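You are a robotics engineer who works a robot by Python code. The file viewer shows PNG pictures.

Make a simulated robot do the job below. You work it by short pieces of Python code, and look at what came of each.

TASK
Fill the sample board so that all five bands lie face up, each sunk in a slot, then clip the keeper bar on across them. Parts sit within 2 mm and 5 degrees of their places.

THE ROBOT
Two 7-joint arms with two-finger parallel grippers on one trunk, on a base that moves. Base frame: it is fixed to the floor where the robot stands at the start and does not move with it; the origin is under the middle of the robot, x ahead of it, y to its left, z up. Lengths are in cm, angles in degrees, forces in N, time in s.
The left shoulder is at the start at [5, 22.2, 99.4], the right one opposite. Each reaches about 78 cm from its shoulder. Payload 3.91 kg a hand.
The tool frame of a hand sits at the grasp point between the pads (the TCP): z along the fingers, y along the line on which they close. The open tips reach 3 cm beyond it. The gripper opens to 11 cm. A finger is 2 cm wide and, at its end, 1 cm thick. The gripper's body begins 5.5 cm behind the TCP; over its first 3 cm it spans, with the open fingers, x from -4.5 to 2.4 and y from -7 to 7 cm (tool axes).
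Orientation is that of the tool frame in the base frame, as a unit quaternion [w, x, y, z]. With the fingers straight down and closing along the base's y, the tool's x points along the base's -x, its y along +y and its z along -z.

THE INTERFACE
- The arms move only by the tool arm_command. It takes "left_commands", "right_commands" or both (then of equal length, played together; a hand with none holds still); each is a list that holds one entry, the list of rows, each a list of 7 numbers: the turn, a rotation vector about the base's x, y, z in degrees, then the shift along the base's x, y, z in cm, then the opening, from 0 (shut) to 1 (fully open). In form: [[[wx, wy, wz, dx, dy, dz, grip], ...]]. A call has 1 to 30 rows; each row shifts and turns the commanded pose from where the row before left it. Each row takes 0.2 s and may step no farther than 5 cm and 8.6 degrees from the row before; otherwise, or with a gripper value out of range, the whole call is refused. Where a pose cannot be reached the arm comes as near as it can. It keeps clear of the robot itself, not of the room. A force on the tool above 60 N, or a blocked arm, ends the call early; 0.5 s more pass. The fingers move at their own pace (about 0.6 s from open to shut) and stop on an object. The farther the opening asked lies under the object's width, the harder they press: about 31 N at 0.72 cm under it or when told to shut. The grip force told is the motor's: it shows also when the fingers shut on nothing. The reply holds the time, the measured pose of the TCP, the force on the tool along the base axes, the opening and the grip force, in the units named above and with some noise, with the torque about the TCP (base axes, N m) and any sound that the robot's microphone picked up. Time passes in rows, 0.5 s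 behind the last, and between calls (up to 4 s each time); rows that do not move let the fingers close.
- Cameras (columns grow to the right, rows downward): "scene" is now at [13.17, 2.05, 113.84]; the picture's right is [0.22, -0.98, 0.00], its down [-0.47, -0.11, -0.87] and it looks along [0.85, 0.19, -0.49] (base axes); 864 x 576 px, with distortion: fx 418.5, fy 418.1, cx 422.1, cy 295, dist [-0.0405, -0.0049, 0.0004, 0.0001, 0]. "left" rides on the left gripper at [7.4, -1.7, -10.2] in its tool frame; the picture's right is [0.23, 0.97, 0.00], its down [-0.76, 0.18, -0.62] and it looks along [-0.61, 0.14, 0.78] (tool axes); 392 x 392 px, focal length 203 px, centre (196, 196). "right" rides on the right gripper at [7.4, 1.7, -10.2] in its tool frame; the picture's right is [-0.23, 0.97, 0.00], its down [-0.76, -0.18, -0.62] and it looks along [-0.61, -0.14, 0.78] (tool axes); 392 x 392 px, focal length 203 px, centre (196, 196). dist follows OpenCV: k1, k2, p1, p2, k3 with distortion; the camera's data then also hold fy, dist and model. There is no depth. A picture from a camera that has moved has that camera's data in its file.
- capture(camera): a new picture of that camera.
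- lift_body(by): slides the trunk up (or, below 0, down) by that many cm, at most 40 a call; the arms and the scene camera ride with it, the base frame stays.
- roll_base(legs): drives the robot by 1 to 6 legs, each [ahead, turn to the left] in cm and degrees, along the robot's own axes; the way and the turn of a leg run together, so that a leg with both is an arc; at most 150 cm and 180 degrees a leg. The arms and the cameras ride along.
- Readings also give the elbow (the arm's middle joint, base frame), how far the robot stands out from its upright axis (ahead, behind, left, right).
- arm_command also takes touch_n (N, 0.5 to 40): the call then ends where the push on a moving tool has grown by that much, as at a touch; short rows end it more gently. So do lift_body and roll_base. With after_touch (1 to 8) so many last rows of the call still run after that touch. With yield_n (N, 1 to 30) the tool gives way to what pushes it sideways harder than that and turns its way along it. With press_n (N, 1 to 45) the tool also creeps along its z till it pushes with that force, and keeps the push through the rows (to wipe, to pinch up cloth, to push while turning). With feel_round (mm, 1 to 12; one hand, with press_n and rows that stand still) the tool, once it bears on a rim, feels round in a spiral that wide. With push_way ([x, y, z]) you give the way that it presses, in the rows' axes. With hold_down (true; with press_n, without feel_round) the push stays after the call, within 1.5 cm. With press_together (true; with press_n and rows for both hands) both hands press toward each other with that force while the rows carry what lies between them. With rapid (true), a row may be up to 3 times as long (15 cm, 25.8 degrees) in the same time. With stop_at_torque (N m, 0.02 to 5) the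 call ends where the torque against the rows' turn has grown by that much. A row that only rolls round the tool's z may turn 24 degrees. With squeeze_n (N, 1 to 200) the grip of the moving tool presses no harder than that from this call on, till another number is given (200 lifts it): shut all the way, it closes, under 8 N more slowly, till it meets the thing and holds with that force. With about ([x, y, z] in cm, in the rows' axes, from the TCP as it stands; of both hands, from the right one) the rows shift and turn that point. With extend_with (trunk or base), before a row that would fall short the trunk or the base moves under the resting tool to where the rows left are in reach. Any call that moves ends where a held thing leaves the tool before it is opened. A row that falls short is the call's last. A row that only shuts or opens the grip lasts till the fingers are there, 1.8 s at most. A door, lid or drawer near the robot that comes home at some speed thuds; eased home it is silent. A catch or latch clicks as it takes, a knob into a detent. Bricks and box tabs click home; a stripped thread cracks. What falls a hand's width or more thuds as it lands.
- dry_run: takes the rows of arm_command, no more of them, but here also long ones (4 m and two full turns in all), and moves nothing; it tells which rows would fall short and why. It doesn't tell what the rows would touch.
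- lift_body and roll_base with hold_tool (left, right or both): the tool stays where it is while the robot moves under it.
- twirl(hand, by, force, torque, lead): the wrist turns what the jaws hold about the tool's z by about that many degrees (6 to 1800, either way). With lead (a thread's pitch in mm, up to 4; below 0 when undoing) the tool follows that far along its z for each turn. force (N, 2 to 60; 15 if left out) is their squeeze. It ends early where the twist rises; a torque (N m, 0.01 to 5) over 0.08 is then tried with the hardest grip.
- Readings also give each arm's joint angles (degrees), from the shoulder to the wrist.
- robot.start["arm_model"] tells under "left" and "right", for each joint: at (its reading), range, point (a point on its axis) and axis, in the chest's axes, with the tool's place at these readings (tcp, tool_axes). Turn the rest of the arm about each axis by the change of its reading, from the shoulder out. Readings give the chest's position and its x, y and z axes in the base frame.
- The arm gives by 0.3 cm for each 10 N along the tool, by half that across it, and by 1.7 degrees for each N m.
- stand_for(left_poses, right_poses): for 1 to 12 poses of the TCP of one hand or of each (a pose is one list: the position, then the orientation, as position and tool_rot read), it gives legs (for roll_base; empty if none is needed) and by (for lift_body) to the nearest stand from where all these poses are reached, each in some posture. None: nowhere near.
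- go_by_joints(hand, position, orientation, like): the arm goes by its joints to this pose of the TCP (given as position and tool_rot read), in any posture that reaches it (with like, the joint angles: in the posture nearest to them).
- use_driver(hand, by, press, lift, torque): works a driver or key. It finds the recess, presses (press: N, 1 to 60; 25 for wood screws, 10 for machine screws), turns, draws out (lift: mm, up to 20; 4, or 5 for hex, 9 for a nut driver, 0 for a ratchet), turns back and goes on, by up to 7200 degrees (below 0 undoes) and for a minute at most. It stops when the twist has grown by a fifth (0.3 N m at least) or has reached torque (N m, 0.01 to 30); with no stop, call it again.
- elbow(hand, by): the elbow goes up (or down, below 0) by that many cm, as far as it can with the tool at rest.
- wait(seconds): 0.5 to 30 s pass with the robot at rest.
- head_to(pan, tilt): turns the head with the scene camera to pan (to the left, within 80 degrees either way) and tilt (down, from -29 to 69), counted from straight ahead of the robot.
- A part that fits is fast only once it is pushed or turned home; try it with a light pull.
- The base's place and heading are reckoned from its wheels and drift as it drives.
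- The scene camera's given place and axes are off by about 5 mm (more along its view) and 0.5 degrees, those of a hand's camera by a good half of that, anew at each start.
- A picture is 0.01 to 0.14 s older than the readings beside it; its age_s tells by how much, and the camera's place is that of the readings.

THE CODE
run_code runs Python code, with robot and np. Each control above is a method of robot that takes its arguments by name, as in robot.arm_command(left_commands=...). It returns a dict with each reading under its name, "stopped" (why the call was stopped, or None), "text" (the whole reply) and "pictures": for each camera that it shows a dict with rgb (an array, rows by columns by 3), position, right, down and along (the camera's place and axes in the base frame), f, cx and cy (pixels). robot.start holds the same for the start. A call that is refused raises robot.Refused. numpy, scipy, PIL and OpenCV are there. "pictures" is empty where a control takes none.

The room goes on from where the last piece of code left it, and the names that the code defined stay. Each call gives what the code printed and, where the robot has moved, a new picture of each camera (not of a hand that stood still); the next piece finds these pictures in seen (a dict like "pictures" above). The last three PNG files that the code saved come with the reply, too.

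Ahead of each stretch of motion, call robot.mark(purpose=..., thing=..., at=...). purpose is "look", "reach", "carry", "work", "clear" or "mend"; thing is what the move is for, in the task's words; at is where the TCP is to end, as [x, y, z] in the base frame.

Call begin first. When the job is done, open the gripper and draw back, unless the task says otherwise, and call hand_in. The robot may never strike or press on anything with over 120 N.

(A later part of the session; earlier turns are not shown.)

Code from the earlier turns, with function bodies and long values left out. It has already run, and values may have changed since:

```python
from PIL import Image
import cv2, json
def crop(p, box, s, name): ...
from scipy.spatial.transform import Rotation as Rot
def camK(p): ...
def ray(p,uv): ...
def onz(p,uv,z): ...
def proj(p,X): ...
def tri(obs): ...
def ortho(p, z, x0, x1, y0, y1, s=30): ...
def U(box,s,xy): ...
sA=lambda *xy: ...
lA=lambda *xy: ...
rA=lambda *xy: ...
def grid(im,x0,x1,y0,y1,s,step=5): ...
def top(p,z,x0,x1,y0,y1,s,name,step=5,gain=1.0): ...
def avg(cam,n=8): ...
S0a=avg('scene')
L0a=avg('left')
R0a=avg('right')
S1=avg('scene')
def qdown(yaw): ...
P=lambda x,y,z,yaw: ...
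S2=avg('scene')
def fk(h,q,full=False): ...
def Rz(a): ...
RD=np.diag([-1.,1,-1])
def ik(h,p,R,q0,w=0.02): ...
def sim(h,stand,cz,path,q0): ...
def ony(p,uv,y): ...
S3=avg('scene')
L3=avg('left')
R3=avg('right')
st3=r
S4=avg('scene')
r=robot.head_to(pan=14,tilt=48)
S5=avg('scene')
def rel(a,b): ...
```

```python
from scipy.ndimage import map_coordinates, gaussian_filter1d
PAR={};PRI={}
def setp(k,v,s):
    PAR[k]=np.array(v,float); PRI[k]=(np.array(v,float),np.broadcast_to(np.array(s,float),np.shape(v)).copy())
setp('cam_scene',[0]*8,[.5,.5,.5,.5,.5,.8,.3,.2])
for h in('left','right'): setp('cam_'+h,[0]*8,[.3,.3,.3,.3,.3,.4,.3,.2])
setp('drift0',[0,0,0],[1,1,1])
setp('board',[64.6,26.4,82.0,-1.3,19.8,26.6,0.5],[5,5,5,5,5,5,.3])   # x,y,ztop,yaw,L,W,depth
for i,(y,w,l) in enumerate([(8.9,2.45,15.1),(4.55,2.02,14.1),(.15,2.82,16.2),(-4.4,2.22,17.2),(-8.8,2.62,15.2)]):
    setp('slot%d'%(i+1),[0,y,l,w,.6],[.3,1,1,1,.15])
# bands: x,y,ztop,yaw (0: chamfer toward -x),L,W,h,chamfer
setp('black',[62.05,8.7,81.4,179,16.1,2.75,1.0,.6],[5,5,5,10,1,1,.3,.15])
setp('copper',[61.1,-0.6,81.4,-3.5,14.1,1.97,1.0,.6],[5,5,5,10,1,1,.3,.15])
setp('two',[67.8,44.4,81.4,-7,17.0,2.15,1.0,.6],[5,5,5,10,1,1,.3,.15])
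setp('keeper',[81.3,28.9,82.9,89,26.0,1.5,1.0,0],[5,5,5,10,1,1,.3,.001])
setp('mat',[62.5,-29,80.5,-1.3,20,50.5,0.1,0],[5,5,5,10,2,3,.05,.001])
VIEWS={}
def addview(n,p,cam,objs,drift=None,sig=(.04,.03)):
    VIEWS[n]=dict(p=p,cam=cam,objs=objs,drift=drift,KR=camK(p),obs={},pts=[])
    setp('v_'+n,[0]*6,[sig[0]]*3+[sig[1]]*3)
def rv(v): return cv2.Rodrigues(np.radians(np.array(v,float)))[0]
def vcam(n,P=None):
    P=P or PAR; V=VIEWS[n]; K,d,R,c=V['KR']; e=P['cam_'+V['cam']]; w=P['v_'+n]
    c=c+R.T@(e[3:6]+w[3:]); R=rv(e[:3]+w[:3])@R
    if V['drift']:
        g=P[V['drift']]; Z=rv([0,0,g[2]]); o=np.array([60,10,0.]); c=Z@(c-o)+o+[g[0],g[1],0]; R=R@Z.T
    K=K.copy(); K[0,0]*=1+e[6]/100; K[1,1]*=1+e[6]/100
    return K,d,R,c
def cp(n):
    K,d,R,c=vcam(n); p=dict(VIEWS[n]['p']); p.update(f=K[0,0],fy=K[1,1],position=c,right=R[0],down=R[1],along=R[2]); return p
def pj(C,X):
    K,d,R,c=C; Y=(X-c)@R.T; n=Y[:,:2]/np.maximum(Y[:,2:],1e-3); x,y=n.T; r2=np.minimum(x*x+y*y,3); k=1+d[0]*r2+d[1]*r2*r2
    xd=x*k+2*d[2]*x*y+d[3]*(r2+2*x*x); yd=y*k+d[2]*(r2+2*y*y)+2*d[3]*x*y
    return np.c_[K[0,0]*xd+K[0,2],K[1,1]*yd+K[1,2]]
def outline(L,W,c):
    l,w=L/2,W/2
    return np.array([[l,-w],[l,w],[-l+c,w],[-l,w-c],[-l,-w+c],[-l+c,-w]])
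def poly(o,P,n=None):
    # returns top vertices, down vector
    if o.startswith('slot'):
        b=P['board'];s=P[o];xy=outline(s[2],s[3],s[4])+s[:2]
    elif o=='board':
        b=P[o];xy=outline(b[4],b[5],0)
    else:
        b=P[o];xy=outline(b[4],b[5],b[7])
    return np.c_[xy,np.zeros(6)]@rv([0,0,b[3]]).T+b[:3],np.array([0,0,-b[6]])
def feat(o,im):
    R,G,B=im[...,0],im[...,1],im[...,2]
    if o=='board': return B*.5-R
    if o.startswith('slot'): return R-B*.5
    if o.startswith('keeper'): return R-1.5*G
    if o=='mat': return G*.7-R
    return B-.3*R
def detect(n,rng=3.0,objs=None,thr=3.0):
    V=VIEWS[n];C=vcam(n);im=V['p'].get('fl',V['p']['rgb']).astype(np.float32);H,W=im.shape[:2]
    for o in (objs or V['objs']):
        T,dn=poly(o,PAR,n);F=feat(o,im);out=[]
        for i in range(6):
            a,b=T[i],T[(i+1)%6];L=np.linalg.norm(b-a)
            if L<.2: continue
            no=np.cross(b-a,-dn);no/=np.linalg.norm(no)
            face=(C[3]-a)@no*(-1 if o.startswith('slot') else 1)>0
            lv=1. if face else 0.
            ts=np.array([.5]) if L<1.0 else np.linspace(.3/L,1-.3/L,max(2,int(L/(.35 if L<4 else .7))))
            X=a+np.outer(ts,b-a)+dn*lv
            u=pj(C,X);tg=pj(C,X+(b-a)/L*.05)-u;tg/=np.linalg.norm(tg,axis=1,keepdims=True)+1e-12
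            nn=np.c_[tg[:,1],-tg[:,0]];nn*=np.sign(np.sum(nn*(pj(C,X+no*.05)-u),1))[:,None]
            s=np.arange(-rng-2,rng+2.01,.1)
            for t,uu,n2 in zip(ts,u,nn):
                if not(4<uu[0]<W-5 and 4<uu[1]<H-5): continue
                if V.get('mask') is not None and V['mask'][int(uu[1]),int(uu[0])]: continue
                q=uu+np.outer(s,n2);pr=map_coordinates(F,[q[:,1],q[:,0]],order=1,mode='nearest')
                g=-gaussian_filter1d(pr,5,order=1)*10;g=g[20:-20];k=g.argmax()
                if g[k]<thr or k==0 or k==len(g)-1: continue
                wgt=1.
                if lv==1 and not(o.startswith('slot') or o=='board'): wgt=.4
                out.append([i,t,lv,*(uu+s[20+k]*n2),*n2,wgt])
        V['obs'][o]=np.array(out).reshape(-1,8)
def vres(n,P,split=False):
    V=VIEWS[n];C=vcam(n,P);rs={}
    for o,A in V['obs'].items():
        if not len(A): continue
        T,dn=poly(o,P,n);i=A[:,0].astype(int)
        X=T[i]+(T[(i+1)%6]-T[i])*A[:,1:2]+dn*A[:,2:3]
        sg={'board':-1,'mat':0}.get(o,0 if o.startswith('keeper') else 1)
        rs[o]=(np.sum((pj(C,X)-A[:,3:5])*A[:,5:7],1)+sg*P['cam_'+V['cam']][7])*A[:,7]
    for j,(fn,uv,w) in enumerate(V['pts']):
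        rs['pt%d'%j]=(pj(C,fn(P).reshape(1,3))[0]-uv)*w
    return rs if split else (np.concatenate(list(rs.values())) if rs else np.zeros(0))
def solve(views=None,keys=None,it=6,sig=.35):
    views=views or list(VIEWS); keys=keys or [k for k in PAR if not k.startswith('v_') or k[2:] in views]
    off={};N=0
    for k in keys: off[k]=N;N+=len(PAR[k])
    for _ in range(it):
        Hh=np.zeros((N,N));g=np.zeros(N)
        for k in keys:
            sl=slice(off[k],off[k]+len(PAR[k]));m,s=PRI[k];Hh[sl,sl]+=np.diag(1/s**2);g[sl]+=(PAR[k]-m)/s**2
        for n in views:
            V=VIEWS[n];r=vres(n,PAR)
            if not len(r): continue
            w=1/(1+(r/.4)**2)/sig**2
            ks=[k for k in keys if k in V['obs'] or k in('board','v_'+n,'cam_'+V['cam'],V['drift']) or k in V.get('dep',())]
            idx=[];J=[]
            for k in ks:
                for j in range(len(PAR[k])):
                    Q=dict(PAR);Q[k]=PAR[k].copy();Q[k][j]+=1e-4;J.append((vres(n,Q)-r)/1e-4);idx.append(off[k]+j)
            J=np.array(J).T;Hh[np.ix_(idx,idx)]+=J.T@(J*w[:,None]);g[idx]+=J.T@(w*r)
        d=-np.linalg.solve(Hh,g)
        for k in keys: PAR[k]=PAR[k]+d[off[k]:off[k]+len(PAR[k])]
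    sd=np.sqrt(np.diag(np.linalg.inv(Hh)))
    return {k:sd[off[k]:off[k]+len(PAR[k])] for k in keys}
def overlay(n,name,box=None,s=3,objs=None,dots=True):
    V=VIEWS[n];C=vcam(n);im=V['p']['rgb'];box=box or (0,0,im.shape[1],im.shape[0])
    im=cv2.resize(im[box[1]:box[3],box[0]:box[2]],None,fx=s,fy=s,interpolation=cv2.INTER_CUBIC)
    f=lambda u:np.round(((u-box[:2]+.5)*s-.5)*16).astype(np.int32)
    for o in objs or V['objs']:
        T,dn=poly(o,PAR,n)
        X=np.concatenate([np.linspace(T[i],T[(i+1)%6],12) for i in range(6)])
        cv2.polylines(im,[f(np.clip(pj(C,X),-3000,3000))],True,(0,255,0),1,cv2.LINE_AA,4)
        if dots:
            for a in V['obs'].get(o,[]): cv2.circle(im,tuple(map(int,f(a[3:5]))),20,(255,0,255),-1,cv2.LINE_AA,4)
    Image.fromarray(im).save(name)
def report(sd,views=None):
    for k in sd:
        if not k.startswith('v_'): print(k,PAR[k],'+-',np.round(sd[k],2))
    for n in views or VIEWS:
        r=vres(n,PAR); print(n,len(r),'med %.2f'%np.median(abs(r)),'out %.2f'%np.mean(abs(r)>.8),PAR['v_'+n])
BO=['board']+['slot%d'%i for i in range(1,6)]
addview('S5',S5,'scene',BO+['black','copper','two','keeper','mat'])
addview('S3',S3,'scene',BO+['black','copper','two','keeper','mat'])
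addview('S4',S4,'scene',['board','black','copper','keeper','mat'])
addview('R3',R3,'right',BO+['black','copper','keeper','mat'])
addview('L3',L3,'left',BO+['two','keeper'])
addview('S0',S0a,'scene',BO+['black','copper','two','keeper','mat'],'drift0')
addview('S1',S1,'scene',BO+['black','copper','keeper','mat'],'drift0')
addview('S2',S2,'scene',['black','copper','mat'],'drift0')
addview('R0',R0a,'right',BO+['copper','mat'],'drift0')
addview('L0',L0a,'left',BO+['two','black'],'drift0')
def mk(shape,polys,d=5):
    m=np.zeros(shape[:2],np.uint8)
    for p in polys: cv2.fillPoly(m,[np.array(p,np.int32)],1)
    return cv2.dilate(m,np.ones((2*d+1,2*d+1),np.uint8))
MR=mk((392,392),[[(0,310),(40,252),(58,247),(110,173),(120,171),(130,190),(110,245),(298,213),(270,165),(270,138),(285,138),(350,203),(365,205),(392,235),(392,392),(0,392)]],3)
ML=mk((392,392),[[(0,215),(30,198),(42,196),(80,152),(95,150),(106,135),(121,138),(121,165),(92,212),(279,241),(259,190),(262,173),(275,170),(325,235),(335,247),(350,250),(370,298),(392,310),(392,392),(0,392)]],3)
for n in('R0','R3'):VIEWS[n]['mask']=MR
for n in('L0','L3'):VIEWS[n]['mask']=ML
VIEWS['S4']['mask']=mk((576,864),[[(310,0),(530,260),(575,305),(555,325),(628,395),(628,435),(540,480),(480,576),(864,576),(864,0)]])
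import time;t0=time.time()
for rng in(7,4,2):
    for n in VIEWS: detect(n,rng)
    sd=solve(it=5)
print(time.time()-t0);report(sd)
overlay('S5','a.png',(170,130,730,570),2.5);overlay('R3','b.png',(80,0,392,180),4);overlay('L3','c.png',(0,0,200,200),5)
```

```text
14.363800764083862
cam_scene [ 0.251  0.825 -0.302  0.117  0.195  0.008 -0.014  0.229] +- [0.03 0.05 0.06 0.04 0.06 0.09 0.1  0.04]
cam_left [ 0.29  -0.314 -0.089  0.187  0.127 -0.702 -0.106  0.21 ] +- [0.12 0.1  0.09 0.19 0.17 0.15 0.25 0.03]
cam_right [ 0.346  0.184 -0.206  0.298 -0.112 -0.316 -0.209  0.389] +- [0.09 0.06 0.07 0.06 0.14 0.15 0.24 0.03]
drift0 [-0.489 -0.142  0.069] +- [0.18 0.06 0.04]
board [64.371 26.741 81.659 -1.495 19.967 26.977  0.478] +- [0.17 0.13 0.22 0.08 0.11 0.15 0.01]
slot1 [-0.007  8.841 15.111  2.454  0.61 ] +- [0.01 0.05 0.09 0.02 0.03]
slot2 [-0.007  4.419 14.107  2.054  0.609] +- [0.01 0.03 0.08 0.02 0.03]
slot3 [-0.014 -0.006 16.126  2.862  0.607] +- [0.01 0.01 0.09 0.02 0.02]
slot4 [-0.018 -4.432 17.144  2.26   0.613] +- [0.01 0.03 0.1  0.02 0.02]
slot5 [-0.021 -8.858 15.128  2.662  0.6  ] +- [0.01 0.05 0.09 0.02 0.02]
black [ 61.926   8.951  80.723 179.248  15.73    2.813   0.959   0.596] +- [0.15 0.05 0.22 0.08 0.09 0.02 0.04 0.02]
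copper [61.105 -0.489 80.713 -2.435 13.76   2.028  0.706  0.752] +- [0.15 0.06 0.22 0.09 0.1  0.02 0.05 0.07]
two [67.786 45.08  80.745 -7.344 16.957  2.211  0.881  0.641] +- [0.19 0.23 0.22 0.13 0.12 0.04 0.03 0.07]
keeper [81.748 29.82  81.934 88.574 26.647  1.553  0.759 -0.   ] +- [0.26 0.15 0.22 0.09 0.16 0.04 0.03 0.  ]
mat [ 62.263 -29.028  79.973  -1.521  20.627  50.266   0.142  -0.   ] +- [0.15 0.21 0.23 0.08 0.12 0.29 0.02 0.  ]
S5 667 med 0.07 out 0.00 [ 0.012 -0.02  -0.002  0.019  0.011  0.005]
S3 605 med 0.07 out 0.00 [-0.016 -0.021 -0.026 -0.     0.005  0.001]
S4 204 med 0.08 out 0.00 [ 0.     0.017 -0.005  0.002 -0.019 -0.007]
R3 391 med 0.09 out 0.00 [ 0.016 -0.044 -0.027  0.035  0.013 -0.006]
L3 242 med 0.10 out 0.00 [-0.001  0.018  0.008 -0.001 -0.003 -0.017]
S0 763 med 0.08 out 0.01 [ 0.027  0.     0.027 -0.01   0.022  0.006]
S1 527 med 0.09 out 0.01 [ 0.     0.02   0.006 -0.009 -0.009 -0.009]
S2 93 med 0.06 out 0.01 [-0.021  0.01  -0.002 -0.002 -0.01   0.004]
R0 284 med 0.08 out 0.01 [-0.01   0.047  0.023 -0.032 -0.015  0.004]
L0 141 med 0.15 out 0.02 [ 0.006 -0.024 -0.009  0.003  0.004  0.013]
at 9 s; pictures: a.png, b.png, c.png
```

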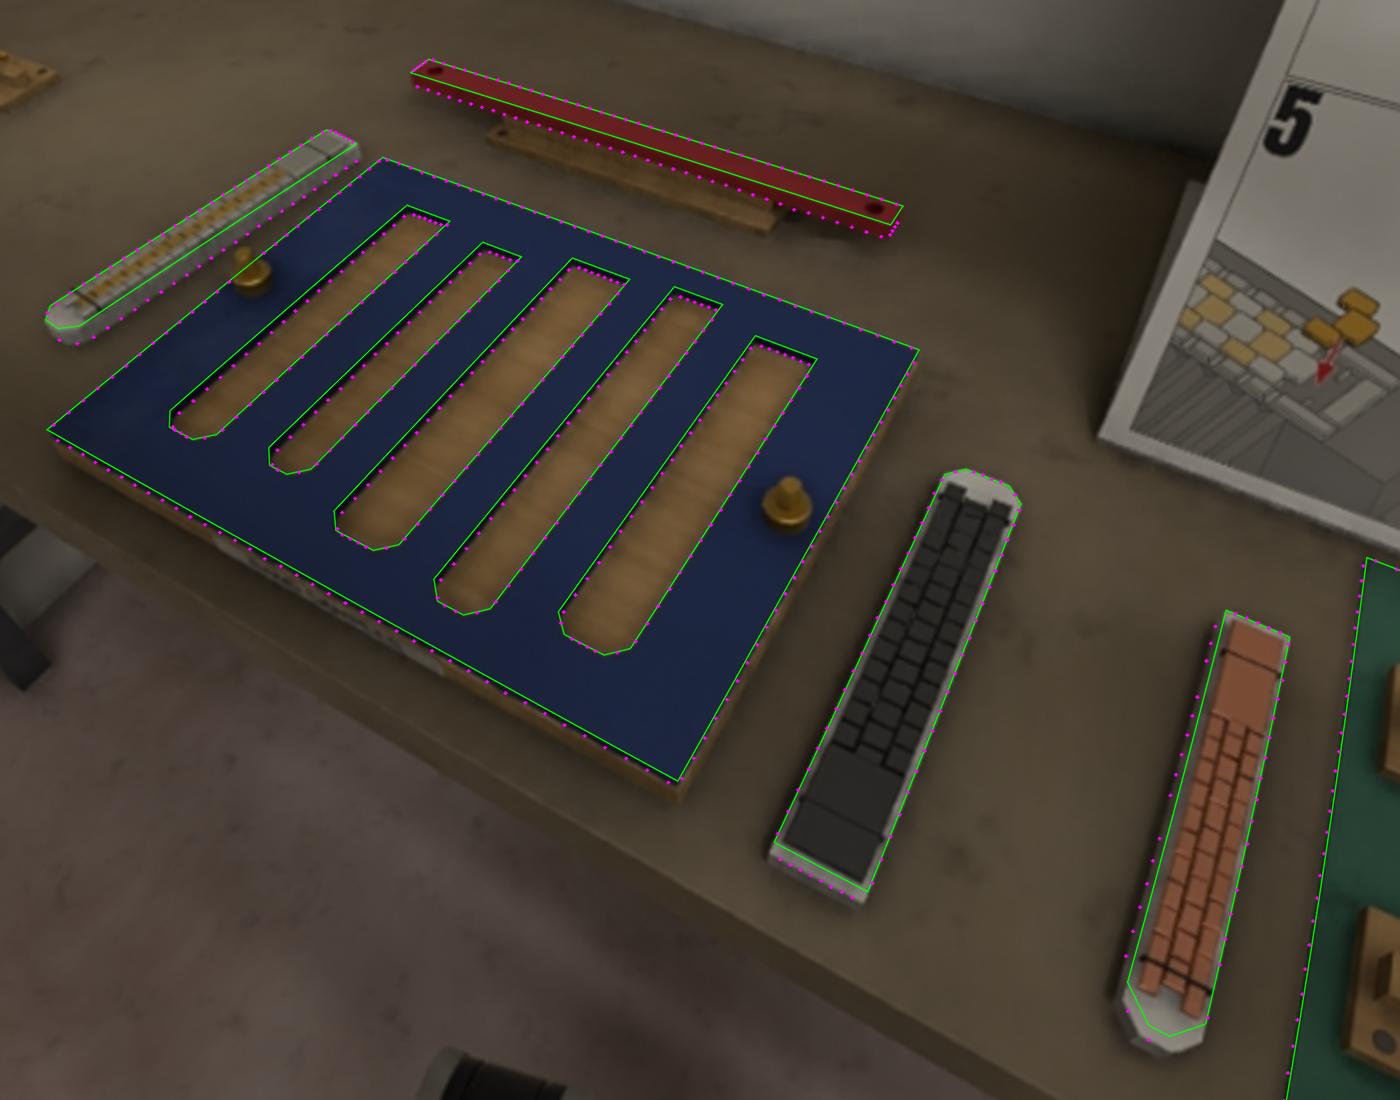

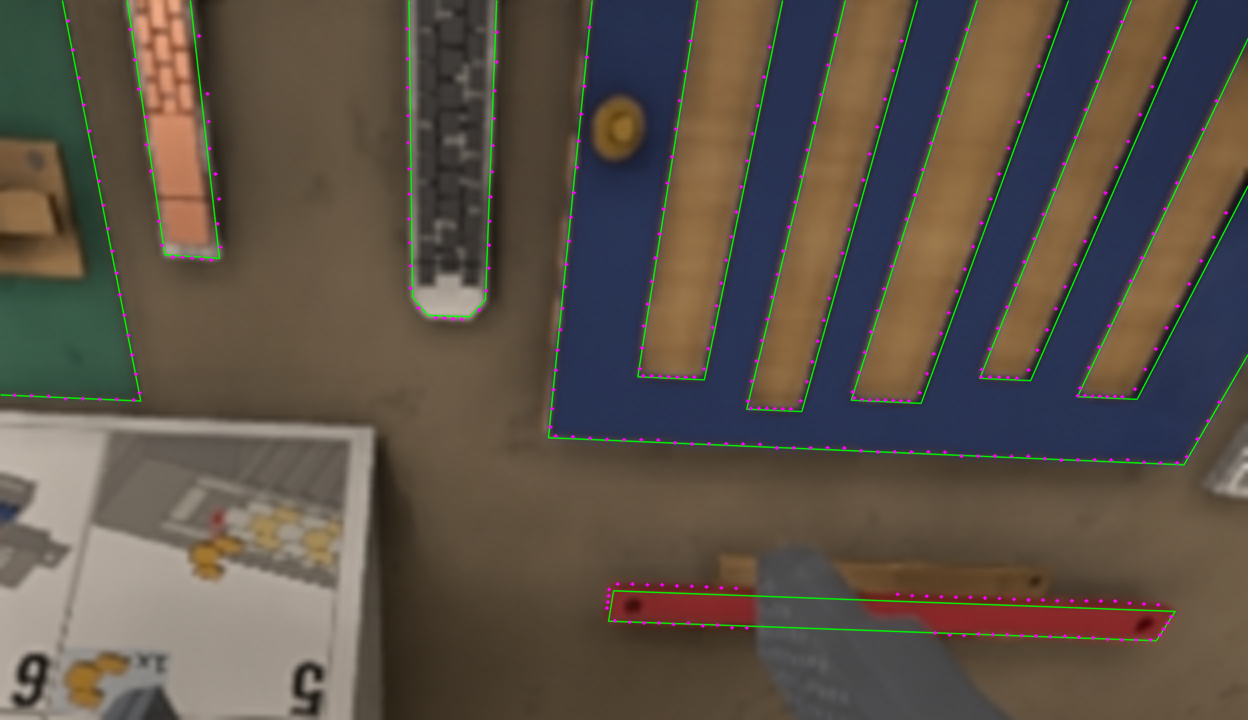

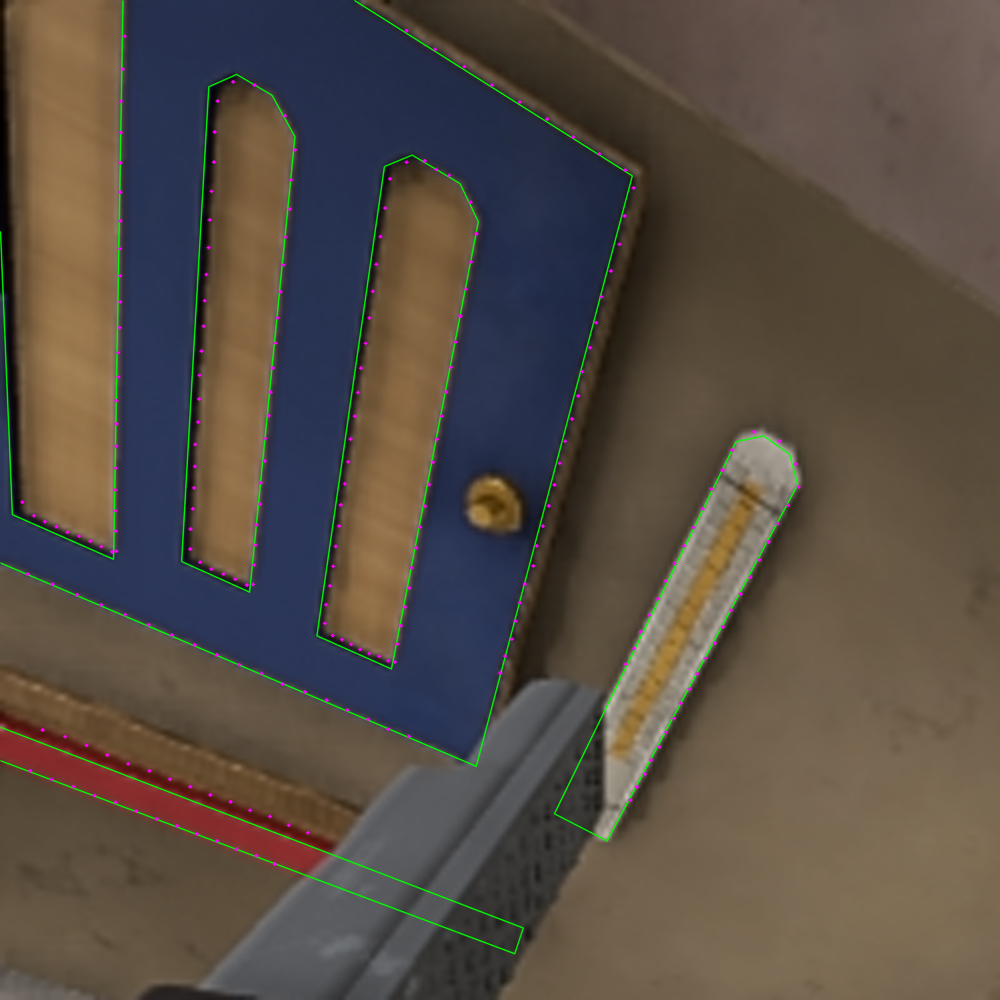

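```python
def mosaic(items,name,cols=2):
    ims=[]
    for p,box,s in items:
        im=cv2.resize(p['rgb'][box[1]:box[3],box[0]:box[2]],None,fx=s,fy=s,interpolation=cv2.INTER_CUBIC)
        im=np.clip(im*1.35,0,255).astype(np.uint8)
        for x in range((box[0]//10+1)*10,box[2],10):
            c=int((x-box[0]+.5)*s);cv2.line(im,(c,0),(c,8),(255,255,0),1);cv2.putText(im,str(x),(c-12,20),0,.4,(255,255,0),1)
        for y in range((box[1]//10+1)*10,box[3],10):
            c=int((y-box[1]+.5)*s);cv2.line(im,(0,c),(8,c),(255,255,0),1);cv2.putText(im,str(y),(10,c+4),0,.4,(255,255,0),1)
        ims.append(im)
    h=max(i.shape[0] for i in ims);w=max(i.shape[1] for i in ims);rows=-(-len(ims)//cols)
    M=np.zeros((h*rows,w*cols,3),np.uint8)
    for k,i in enumerate(ims): M[k//cols*h:k//cols*h+i.shape[0],k%cols*w:k%cols*w+i.shape[1]]=i
    Image.fromarray(M).save(name)
mosaic([(R3,(90,160,140,210),12),(R0a,(255,125,305,175),12),(L0a,(85,125,135,175),12),(L0a,(245,160,295,210),12)],'a.png')
mosaic([(S5,(180,230,230,280),12),(S5,(275,170,325,220),12),(S2,(615,10,665,60),12),(S1,(135,220,185,270),12)],'b.png')
```

```text
at 9 s; pictures: a.png, b.png
```

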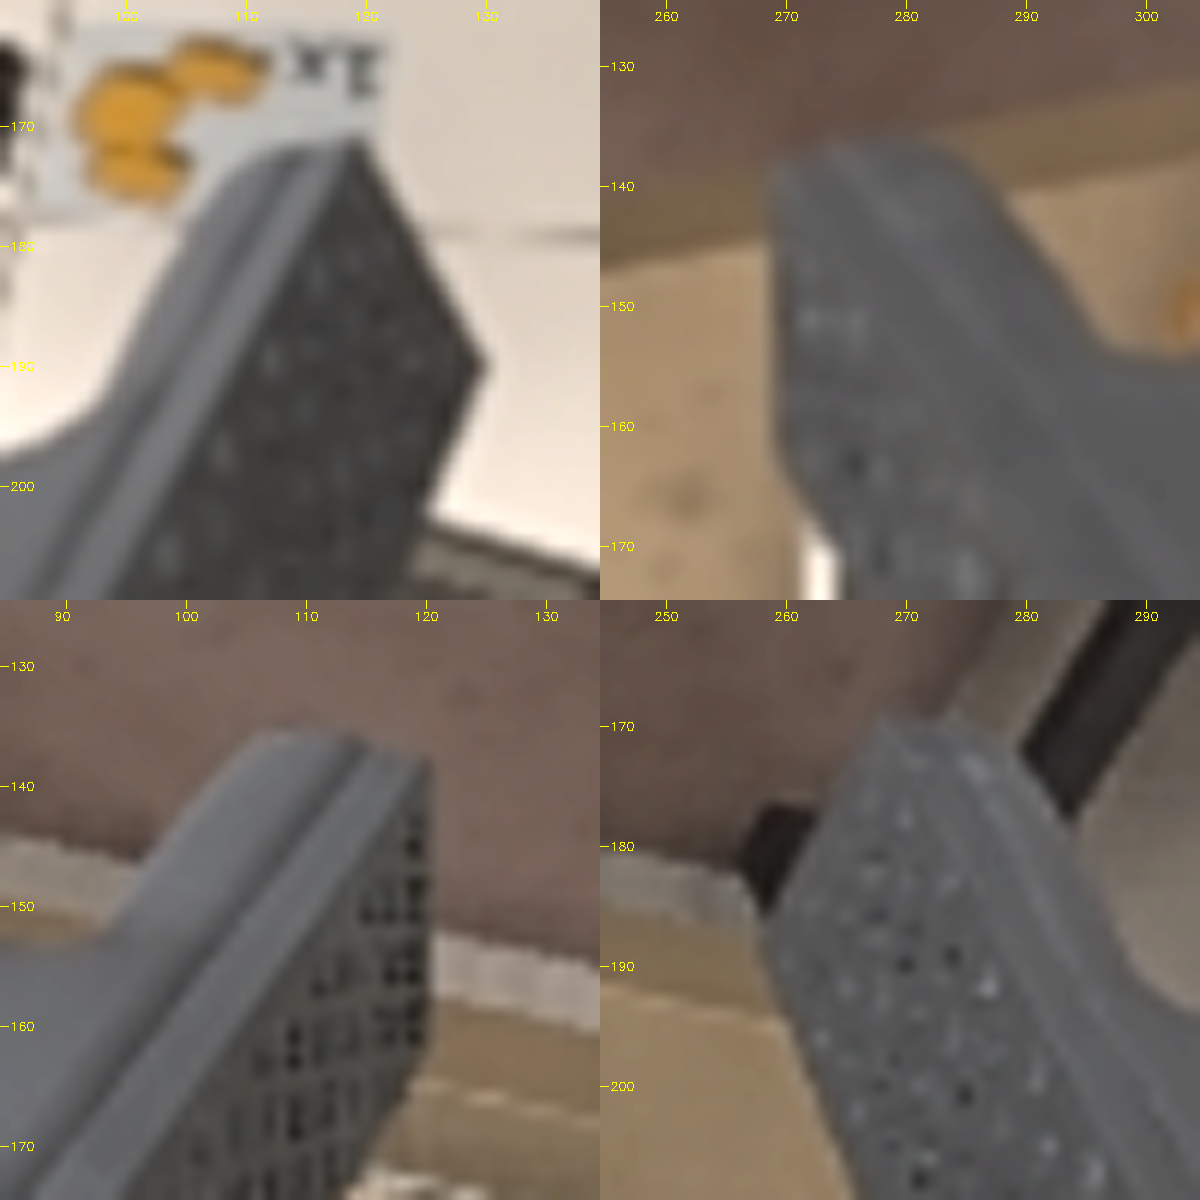

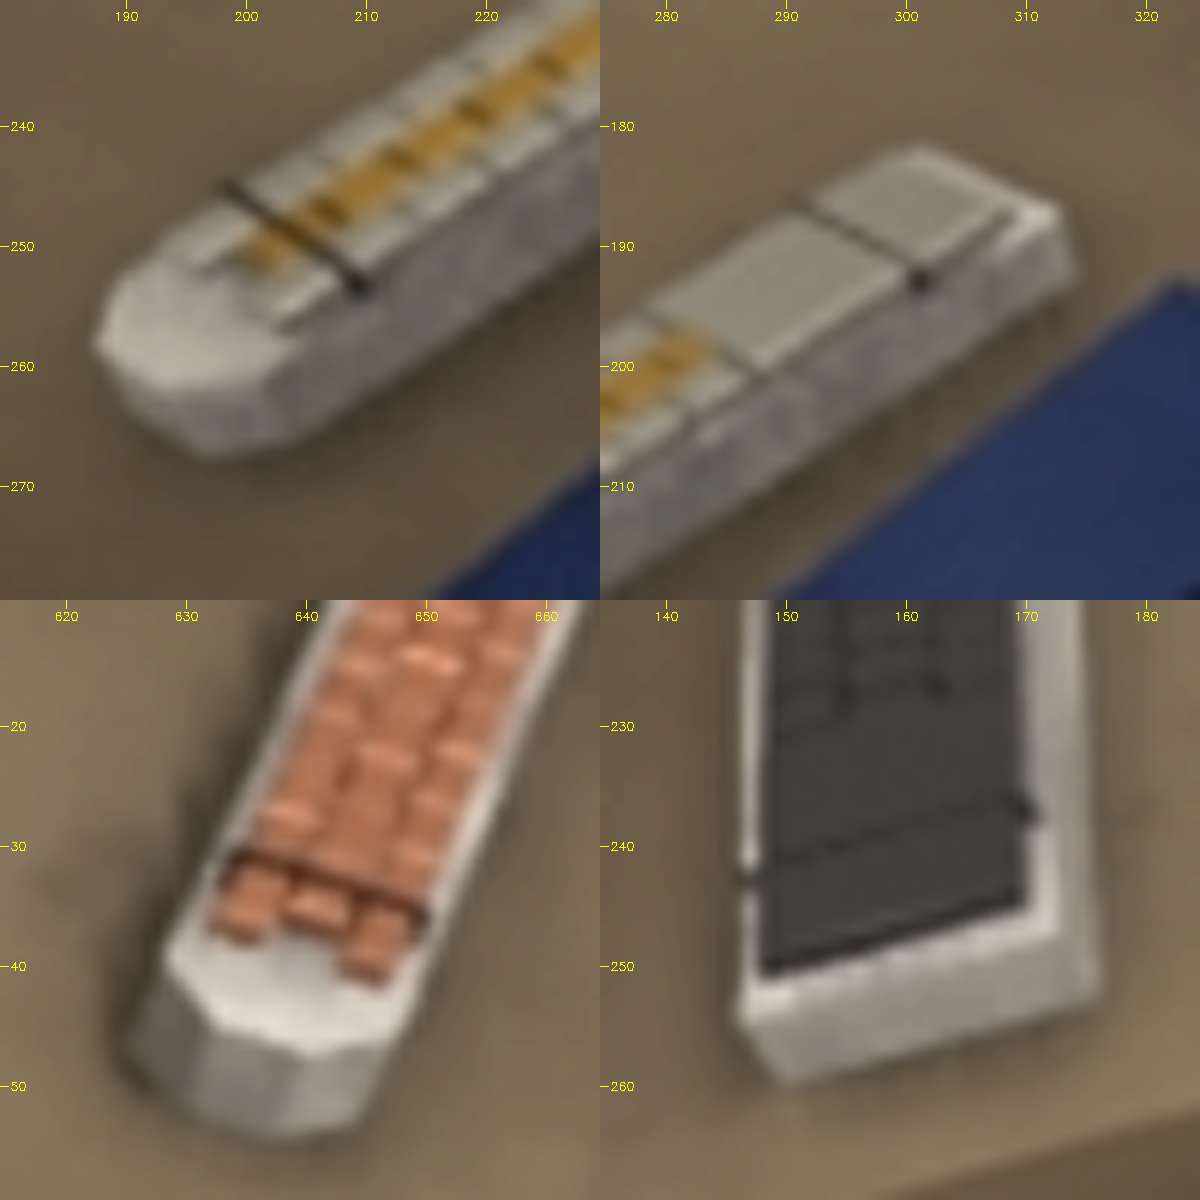

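```python
def nomcam(h):
    s=1 if h=='right' else -1; az=np.radians(13.15);pt=np.radians(38.55)
    r=np.array([-s*np.sin(az),np.cos(az),0]);a=np.array([-np.sin(pt)*np.cos(az),-s*np.sin(pt)*np.sin(az),np.cos(pt)])
    return np.array([r,np.cross(a,r),a]),np.array([7.4,s*1.73,-10.2])
def toolpose(h,p):
    _,_,R,c=camK(p);N,t=nomcam(h);T=R.T@N;return c-T@t,T
def ypr(T): return Rot.from_matrix(T@RD).as_euler('ZYX',degrees=True)
def q2R(q): return Rot.from_quat([q[1],q[2],q[3],q[0]]).as_matrix()
def R2q(R): q=Rot.from_matrix(R).as_quat(); return [float(v) for v in(q[3],q[0],q[1],q[2])]
for h,n,uv,op in(('right','R3',[(119.5,171),(130.3,190),(268.6,138.2),(269,163)],10.97),('left','L3',[(120.5,137.6),(120.5,162),(268.3,169.3),(257.5,188)],10.99)):
    p,T=toolpose(h,VIEWS[n]['p']);print(h,p,ypr(T),st3[h+'_position'])
    c,v=ray(cp(n),uv);c=T.T@(c-p);v=v@T
    y=np.array([-1,-1,1,1])*op/2
    print(c);print(c+v*((y-c[1])/v[:,1])[:,None]);print(c+v*((3-c[2])/v[:,2])[:,None])
st=(32.17,3.89,14.28)
sim('right',st,99.4,[(61,9,92,0),(61,9,83.2,0),(61,9,89,0),(64.4,26.7,89,-181),(65,26.7,84.5,-181),(62,-10,92,-181),(64,-45,92,-181),(83,-50,90,-173),(83,-50,83,-173),(64,-45,92,-181),(62,-10,92,-181),(66,18,86,-181)],st3['right_joint angles'])
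print()
sim('left',st,99.4,[(66,45,90,-7),(66,45,83.2,-7),(66,45,89,-7),(63,22,87,0),(63,22,84.5,0)],st3['left_joint angles'])
print()
sim('left',st,99.4,[(66,45,90,-7),(66,45,83.2,-7),(66,45,89,-7),(63,22,87,0),(63,22,84.5,0),(61,-.5,84,0),(64,31,85,0),(63,9,84,-181),(64,26,85,0),(81.7,30,85,-91),(64.4,26.7,86,-91)],[130,60,-100,90,113,-105,15])
```

```text
right [ 72.101   9.235 106.444] [14.261  0.043  0.005] [72.21, 9.29, 106.46]
[  7.595   2.117 -10.391]
[[ 0.93  -5.485  2.876]
 [-0.972 -5.485  2.908]
 [ 1.281  5.485  2.245]
 [-0.599  5.485  2.231]]
[[ 0.868 -5.556  3.   ]
 [-1.031 -5.538  3.   ]
 [ 0.904  5.686  3.   ]
 [-1.098  5.69   3.   ]]
left [ 57.407  52.097 105.88 ] [14.219 -0.063  0.058] [57.26, 52.09, 105.89]
[  7.784  -1.629 -10.84 ]
[[ 0.847 -5.495  3.159]
 [-1.199 -5.495  3.177]
 [ 1.326  5.495  2.144]
 [-0.546  5.495  2.264]]
[[ 0.926 -5.451  3.   ]
 [-1.085 -5.446  3.   ]
 [ 0.9    5.965  3.   ]
 [-1.014  5.895  3.   ]]
[61.  9. 92.  0.] [106.  20. -81. 118. -70.  95. -66.] err 0.00 0.00 elbow [ 71. -18. 108.]
[61.   9.  83.2  0. ] [ 98.  20. -91. 123. -83.  88. -64.] err 0.00 0.00 elbow [ 72. -18. 103.]
[61.  9. 89.  0.] [103.  20. -84. 120. -74.  92. -65.] err 0.00 0.00 elbow [ 72. -18. 106.]
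[  64.4   26.7   89.  -181. ] [ 116.  -13. -103.   74.  -60.   80.   97.] err 0.00 0.00 elbow [ 65.  -2. 112.]
[  65.    26.7   84.5 -181. ] [ 112.  -13. -107.   75.  -63.   76.   97.] err 0.00 0.00 elbow [ 66.  -1. 110.]
[  62.  -10.   92. -181.] [ 136.   64. -107.  140.  -59.   91.   89.] err 0.00 0.00 elbow [ 59. -39. 110.]
[  64.  -45.   92. -181.] [ 97. 117. -71. 108. -85. 115.   7.] err 0.00 0.00 elbow [ 38. -46.  99.]
[  83.  -50.   90. -173.] [  95.   80.  -74.   56. -101.  108.  -18.] err 0.00 0.00 elbow [ 56. -43. 101.]
[  83.  -50.   83. -173.] [ 85.  83. -79.  60. -94.  96. -16.] err 0.00 0.00 elbow [ 55. -43.  99.]
[  64.  -45.   92. -181.] [ 92. 118. -68. 108. -83. 112.   7.] err 0.00 0.00 elbow [ 37. -46. 100.]
[  62.  -10.   92. -181.] [ 97.  62. -65. 140. -64. 106.  98.] err 0.00 0.00 elbow [ 64. -37. 102.]
[  66.   18.   86. -181.] [ 93.   6. -83.  96. -86.  97. 106.] err 0.00 0.00 elbow [ 72. -10. 101.]

[66. 45. 90. -7.] [-34. 131.  31. 101. 121. -75.   9.] err 0.00 0.00 elbow [ 38.  51. 115.]
[66.  45.  83.2 -7. ] [-41. 131.  29. 104. 116. -65.  11.] err 0.00 0.00 elbow [ 40.  52. 113.]
[66. 45. 89. -7.] [-35. 131.  31. 102. 121. -74.   9.] err 0.00 0.00 elbow [ 39.  51. 115.]
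[63. 22. 87.  0.] [-56. 147.  67. 121. 113. -74.  64.] err 0.00 0.00 elbow [ 49.  46. 113.]
[63.  22.  84.5  0. ] [-60. 147.  66. 122. 109. -72.  66.] err 0.00 0.00 elbow [ 50.  47. 112.]

[66. 45. 90. -7.] [ 118.   62. -108.  101.  104.  -94.   17.] err 0.00 0.00 elbow [ 39.  55. 106.]
[66.  45.  83.2 -7. ] [ 111.   63. -112.  104.   99.  -85.   18.] err 0.00 0.00 elbow [ 39.  55. 104.]
[66. 45. 89. -7.] [ 117.   62. -109.  102.  103.  -93.   17.] err 0.00 0.00 elbow [ 39.  55. 106.]
[63. 22. 87.  0.] [ 116.   35. -105.  121.  109.  -80.   67.] err 0.00 0.00 elbow [ 50.  47. 110.]
[63.  22.  84.5  0. ] [ 114.   35. -107.  122.  105.  -78.   68.] err 0.00 0.00 elbow [ 51.  47. 109.]
[61.  -0.5 84.   0. ] [112.  -8. -99. 101. 110. -75.  91.] err 0.00 0.00 elbow [ 59.  27. 110.]
[64. 31. 85.  0.] [ 115.   50. -110.  119.  104.  -82.   52.] err 0.00 0.00 elbow [ 45.  52. 107.]
[  63.    9.   84. -181.] [102.  11. -94. 112. 100. -85. -96.] err 0.00 0.00 elbow [ 59.  37. 105.]
[64. 26. 85.  0.] [ 116.   41. -110.  120.  106.  -79.   60.] err 0.00 0.00 elbow [ 48.  50. 109.]
[ 81.7  30.   85.  -91. ] [ 103.   23. -103.   69.  104.  -87.  -61.] err 0.00 0.00 elbow [ 56.  43. 105.]
[ 64.4  26.7  86.  -91. ] [ 111.   43. -102.  119.  104.  -85.  -32.] err 0.00 0.00 elbow [ 48.  50. 107.]
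at 9 s; pictures: none, as the robot has not moved
```

```python
from scipy.spatial.transform import Slerp
from scipy.interpolate import BSpline
GRIP={'left':1.0,'right':1.0};LOG=[]
def pose(h): return toolpose(h,robot.capture(camera=h)['pictures'][h])
def TR(yaw,pitch=0,roll=0): return Rot.from_euler('ZYX',[yaw,pitch,roll],degrees=True).as_matrix()@RD
def plan(h,ctrl,T1=None,turn=None,grip=None,v=3.5,w=8.0,rspan=(0,1),gspan=(0,.7),nmin=2,start=None):
    """smooth B-spline through control points (last one is the end); turn = total yaw to pass"""
    p0,T0=start or pose(h);C=np.array([p0]+[list(c) for c in ctrl],float);k=min(2,len(C)-1)
    sp=BSpline(np.r_[[0]*k,np.linspace(0,1,len(C)-k+1),[1]*k],C,k);X=sp(np.linspace(0,1,600))
    s=np.r_[0,np.cumsum(np.linalg.norm(np.diff(X,axis=0),axis=1))];u=s/s[-1] if s[-1]>1e-6 else np.linspace(0,1,600)
    T1=T0 if T1 is None else T1;turn=turn or 0
    rest=Rot.from_matrix(Rz(-turn)@T1@T0.T).as_rotvec(degrees=True);ang=np.linalg.norm(rest+[0,0,turn])
    fr=np.clip((u-rspan[0])/(rspan[1]-rspan[0]),0,1)
    cost=np.r_[0,np.cumsum(np.maximum(np.diff(s)/v,np.diff(fr)*ang/w))]+np.linspace(0,1e-6,600)
    n=max(nmin,int(np.ceil(cost[-1]+2)));wt=np.minimum(1,np.minimum(np.arange(1,n+1),np.arange(n,0,-1))/3)
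    while cost[-1]*wt.max()/wt.sum()>1.001:
        n+=1;wt=np.minimum(1,np.minimum(np.arange(1,n+1),np.arange(n,0,-1))/3)
    cs=np.r_[0,np.cumsum(wt)]/wt.sum()*cost[-1]
    Pn=np.c_[[np.interp(cs,cost,X[:,i]) for i in range(3)]].T;F=np.interp(cs,cost,fr);Uu=np.interp(cs,cost,u)
    Rs=[Rz(turn*f)@rv(rest*f) for f in F];g0=GRIP[h];g1=g0 if grip is None else grip
    return [[*map(float,Rot.from_matrix(Rs[i+1]@Rs[i].T).as_rotvec(degrees=True)),*map(float,Pn[i+1]-Pn[i]),float(g0+(g1-g0)*np.clip((Uu[i+1]-gspan[0])/(gspan[1]-gspan[0]),0,1))] for i in range(n)]
def run(h,rows,**kw):
    for i in range(0,len(rows),30):
        r=robot.arm_command(**{h+'_commands':[rows[i:i+30]]},**kw);GRIP[h]=rows[i:i+30][-1][6]
        if r['stopped']: break
    p,T=pose(h);LOG.append((h,p,T,r[h+'_position'],r[h+'_tool_rot']))
    extra=[l for l in r['text'].split('\n') if not l.startswith(('left_','right_','time','trunk t','robot x','stands','chest','head'))]
    print('t',r['time'],'stop',r['stopped'],'| p',p,'ypr',ypr(T),'| F',r[h+'_wrist_force'],r[h+'_ft_torque'],'open',r[h+'_opening'],r[h+'_grasp_force'],'\n  q',r[h+'_joint angles'],'elb',r[h+'_elbow'],'chest',r['chest position'],extra)
    return r
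def dry(h,rows):
    print(robot.dry_run(**{h+'_commands':[rows]})['text'])
def on(o,a,l=0,z=0):
    b=PAR[o];return b[:3]+Rz(b[3])@[a,l,z]
g=on('black',0.7,0,2.45);print(g)
rows=plan('right',[g+[0,0,11],g+[0,0,4]],TR(PAR['black'][3]-180),grip=.42)
print(len(rows));dry('right',rows)
robot.mark(purpose='reach',thing='black band',at=g.tolist())
r=run('right',rows)
R6=avg('right');S6=avg('scene')
```

```text
[61.226  8.96  83.173]
9
every row is in reach
t 11.2 stop None | p [61.139  8.97  87.316] ypr [-0.484 -0.189 -0.042] | F [0.6, -0.2, -0.2] [-0.03, -0.01, -0.01] open 4.62 0.1 
  q [110.4, 20.5, -94.3, 121.3, -72.2, 82.9, -66.1] elb [71.03, -18.11, 109.42] chest [32.19, 3.87, 99.49] ["right joints allow a turn about the tool's z of: [310.0, -110.0]"]
at 11 s; pictures: scene, right
```

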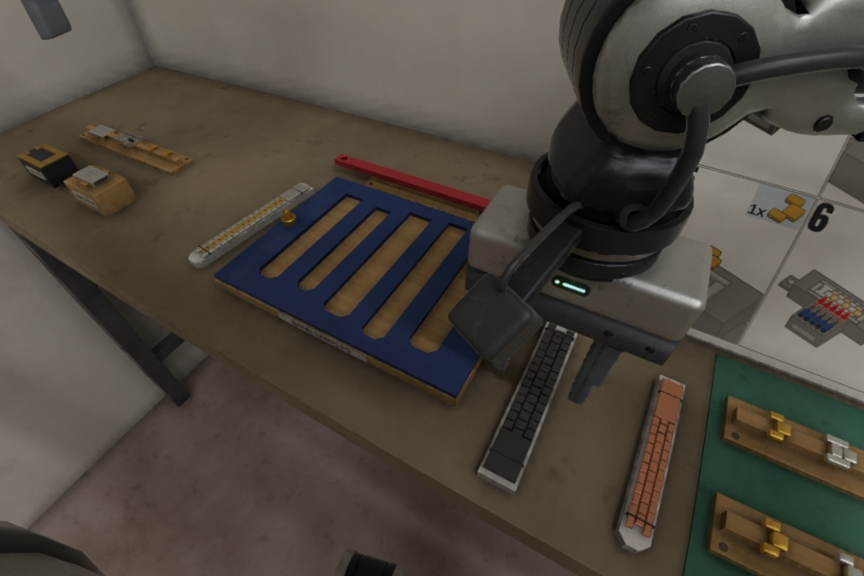

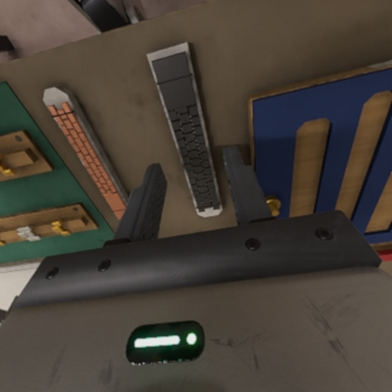

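```python
def opose(o,P,n=None):
    ob='board' if o.startswith('slot') else o
    b=P[ob];k=VIEWS[n].get('mv',{}).get(ob) if n else CUR.get(ob)
    if k: m=P[k];return m[:3],rv([0,0,m[3]])@rv([0,m[4],0])@rv([m[5],0,0])
    return b[:3],rv([0,0,b[3]])
FLAT={}
def poly(o,P,n=None):
    ob='board' if o.startswith('slot') else o;b=P[ob]
    if o.startswith('slot'): s=P[o];xy=outline(s[2],s[3],s[4])+s[:2]
    elif o=='board': xy=outline(b[4],b[5],0)
    else: xy=outline(b[4],b[5],b[7])
    c,R=opos(o,P,n)
    return np.c_[xy,np.zeros(6)]@R.T+c,R@np.array([0,0,-b[6]])
def opos(o,P=None,n=None):
    P=P or PAR;ob='board' if o.startswith('slot') else o
    c,R=opose(o,P,n);k=VIEWS[n].get('mv',{}).get(ob) if n else CUR.get(ob)
    if k: c=c+[0,0,P[ob][2]]     # z is relative to the first height
    return c,R
CUR={}
def newview(n,p,cam,objs,mask=None):
    addview(n,p,cam,objs);V=VIEWS[n];V['mv']=dict(CUR);V['dep']=list(CUR.values());V['mask']=mask
X=onz(cp('S5'),[(215,276),(458,395),(337,178)],PAR['board'][2]);print(X)
c=(X[1]+X[2])/2;yw=np.degrees(np.arctan2(-(X[0]-X[1])[0],(X[0]-X[1])[1]));print(c,yw)
setp('mvB1',[c[0],c[1],0,yw,0,0],[5,5,.001,10,.001,.001]);CUR['board']='mvB1'
def fmask(h,op,d=3):
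    N,t=nomcam(h);e=PAR['cam_'+h];K=np.array([[202.9,0,196],[0,202.9,196],[0,0,1.]]);C=(K,np.zeros(5),rv(e[:3])@N,t+N.T@e[3:6]);ps=[]
    for s in(-1,1):
        for th,z0,z1,w in((1.05,0,3,1.05),(1.8,-5.5,0.5,1.15)):
            X=np.array([[x,s*(op/2+y)+.1,z] for x in(-w,w) for y in(0.05,.17+th) for z in(z0,z1)])
            ps.append(cv2.convexHull(pj(C,X).astype(np.int32))[:,0])
    ps.append([(0,310),(40,250),(298,213),(365,205),(392,235),(392,392),(0,392)] if h=='right' else [(0,215),(30,198),(92,210),(350,248),(392,310),(392,392),(0,392)])
    return mk((392,392),ps,d)
newview('R6',R6,'right',BO+['black','copper','mat'],fmask('right',4.62))
newview('S6',S6,'scene',BO+['black','copper','two','keeper','mat'],mk((576,864),[[(500,183),(468,228),(466,280),(448,318),(490,368),(515,372),(545,330),(590,345),(570,400),(590,405),(625,362),(665,368),(705,320),(715,245),(864,100),(864,0),(560,0)]],3))
for rng in(4,2):
    for n in('R6','S6'): detect(n,rng)
    sd=solve(it=4)
report(sd)
overlay('R6','a.png',(0,0,392,270),3.5);overlay('S6','b.png',(170,130,730,570),2.5)
```

```text
[[58.36  40.775 81.659]
 [57.979 14.022 81.659]
 [78.061 40.288 81.659]]
[68.02  27.155 81.659] -0.8149038307209138
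cam_scene [ 0.265  0.839 -0.291  0.107  0.207 -0.076  0.024  0.229] +- [0.03 0.05 0.05 0.04 0.06 0.07 0.1  0.04]
cam_left [ 0.232 -0.313 -0.094 -0.042 -0.043 -0.855 -0.12   0.207] +- [0.11 0.1  0.09 0.1  0.11 0.11 0.25 0.03]
cam_right [ 0.116  0.163 -0.217  0.27  -0.159 -0.157 -0.842  0.39 ] +- [0.06 0.06 0.06 0.05 0.07 0.09 0.16 0.03]
drift0 [-0.243 -0.103  0.09 ] +- [0.06 0.05 0.04]
board [64.121 26.588 81.939 -1.471 19.806 26.76   0.475] +- [0.07 0.06 0.1  0.07 0.04 0.05 0.01]
slot1 [-0.008  8.769 14.994  2.435  0.603] +- [0.01 0.02 0.03 0.01 0.02]
slot2 [-0.008  4.382 13.999  2.039  0.605] +- [0.01 0.01 0.04 0.01 0.03]
slot3 [-0.015 -0.007 16.001  2.841  0.604] +- [0.01 0.01 0.03 0.01 0.02]
slot4 [-0.016 -4.398 17.011  2.243  0.606] +- [0.01 0.01 0.04 0.01 0.02]
slot5 [-0.022 -8.787 15.006  2.637  0.587] +- [0.01 0.02 0.03 0.01 0.02]
black [ 61.676   8.939  81.018 179.279  15.642   2.788   0.895   0.585] +- [0.06 0.05 0.1  0.07 0.04 0.01 0.04 0.02]
copper [60.904 -0.425 80.973 -2.413 13.664  2.015  0.721  0.776] +- [0.06 0.05 0.1  0.08 0.04 0.01 0.04 0.05]
two [67.507 44.777 81.022 -7.348 16.822  2.189  0.872  0.637] +- [0.09 0.09 0.1  0.12 0.07 0.04 0.03 0.06]
keeper [81.328 29.634 82.221 88.614 26.412  1.535  0.753 -0.   ] +- [0.1  0.08 0.1  0.08 0.06 0.04 0.03 0.  ]
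mat [ 62.058 -28.716  80.264  -1.492  20.451  49.835   0.147   0.   ] +- [0.07 0.09 0.1  0.08 0.04 0.1  0.02 0.  ]
mvB1 [67.879 27.31   0.    -1.196 -0.     0.   ] +- [0.07 0.07 0.   0.08 0.   0.  ]
S5 667 med 0.07 out 0.00 [ 0.001 -0.009  0.001  0.015  0.021  0.001]
S3 605 med 0.06 out 0.00 [-0.037 -0.018 -0.014 -0.004  0.017  0.002]
S4 204 med 0.08 out 0.00 [ 0.009  0.024  0.005  0.003 -0.015 -0.013]
R3 391 med 0.09 out 0.00 [ 0.003 -0.063 -0.008  0.036  0.002 -0.018]
L3 242 med 0.09 out 0.00 [-0.007  0.014  0.006 -0.001 -0.008 -0.018]
S0 763 med 0.08 out 0.01 [ 0.016 -0.003  0.016 -0.012  0.022  0.003]
S1 527 med 0.09 out 0.01 [-0.013  0.023  0.003 -0.012 -0.004 -0.007]
S2 93 med 0.06 out 0.00 [-0.035  0.004 -0.002 -0.002 -0.013 -0.   ]
R0 284 med 0.07 out 0.01 [ 0.015  0.044  0.045 -0.034 -0.004 -0.008]
L0 141 med 0.15 out 0.02 [ 0.011 -0.02  -0.008  0.001  0.008  0.013]
R6 141 med 0.12 out 0.01 [-0.016  0.022 -0.04   0.001  0.001  0.025]
S6 569 med 0.06 out 0.01 [ 0.062 -0.015 -0.011  0.011 -0.028  0.016]
at 11 s; pictures: a.png, b.png
```

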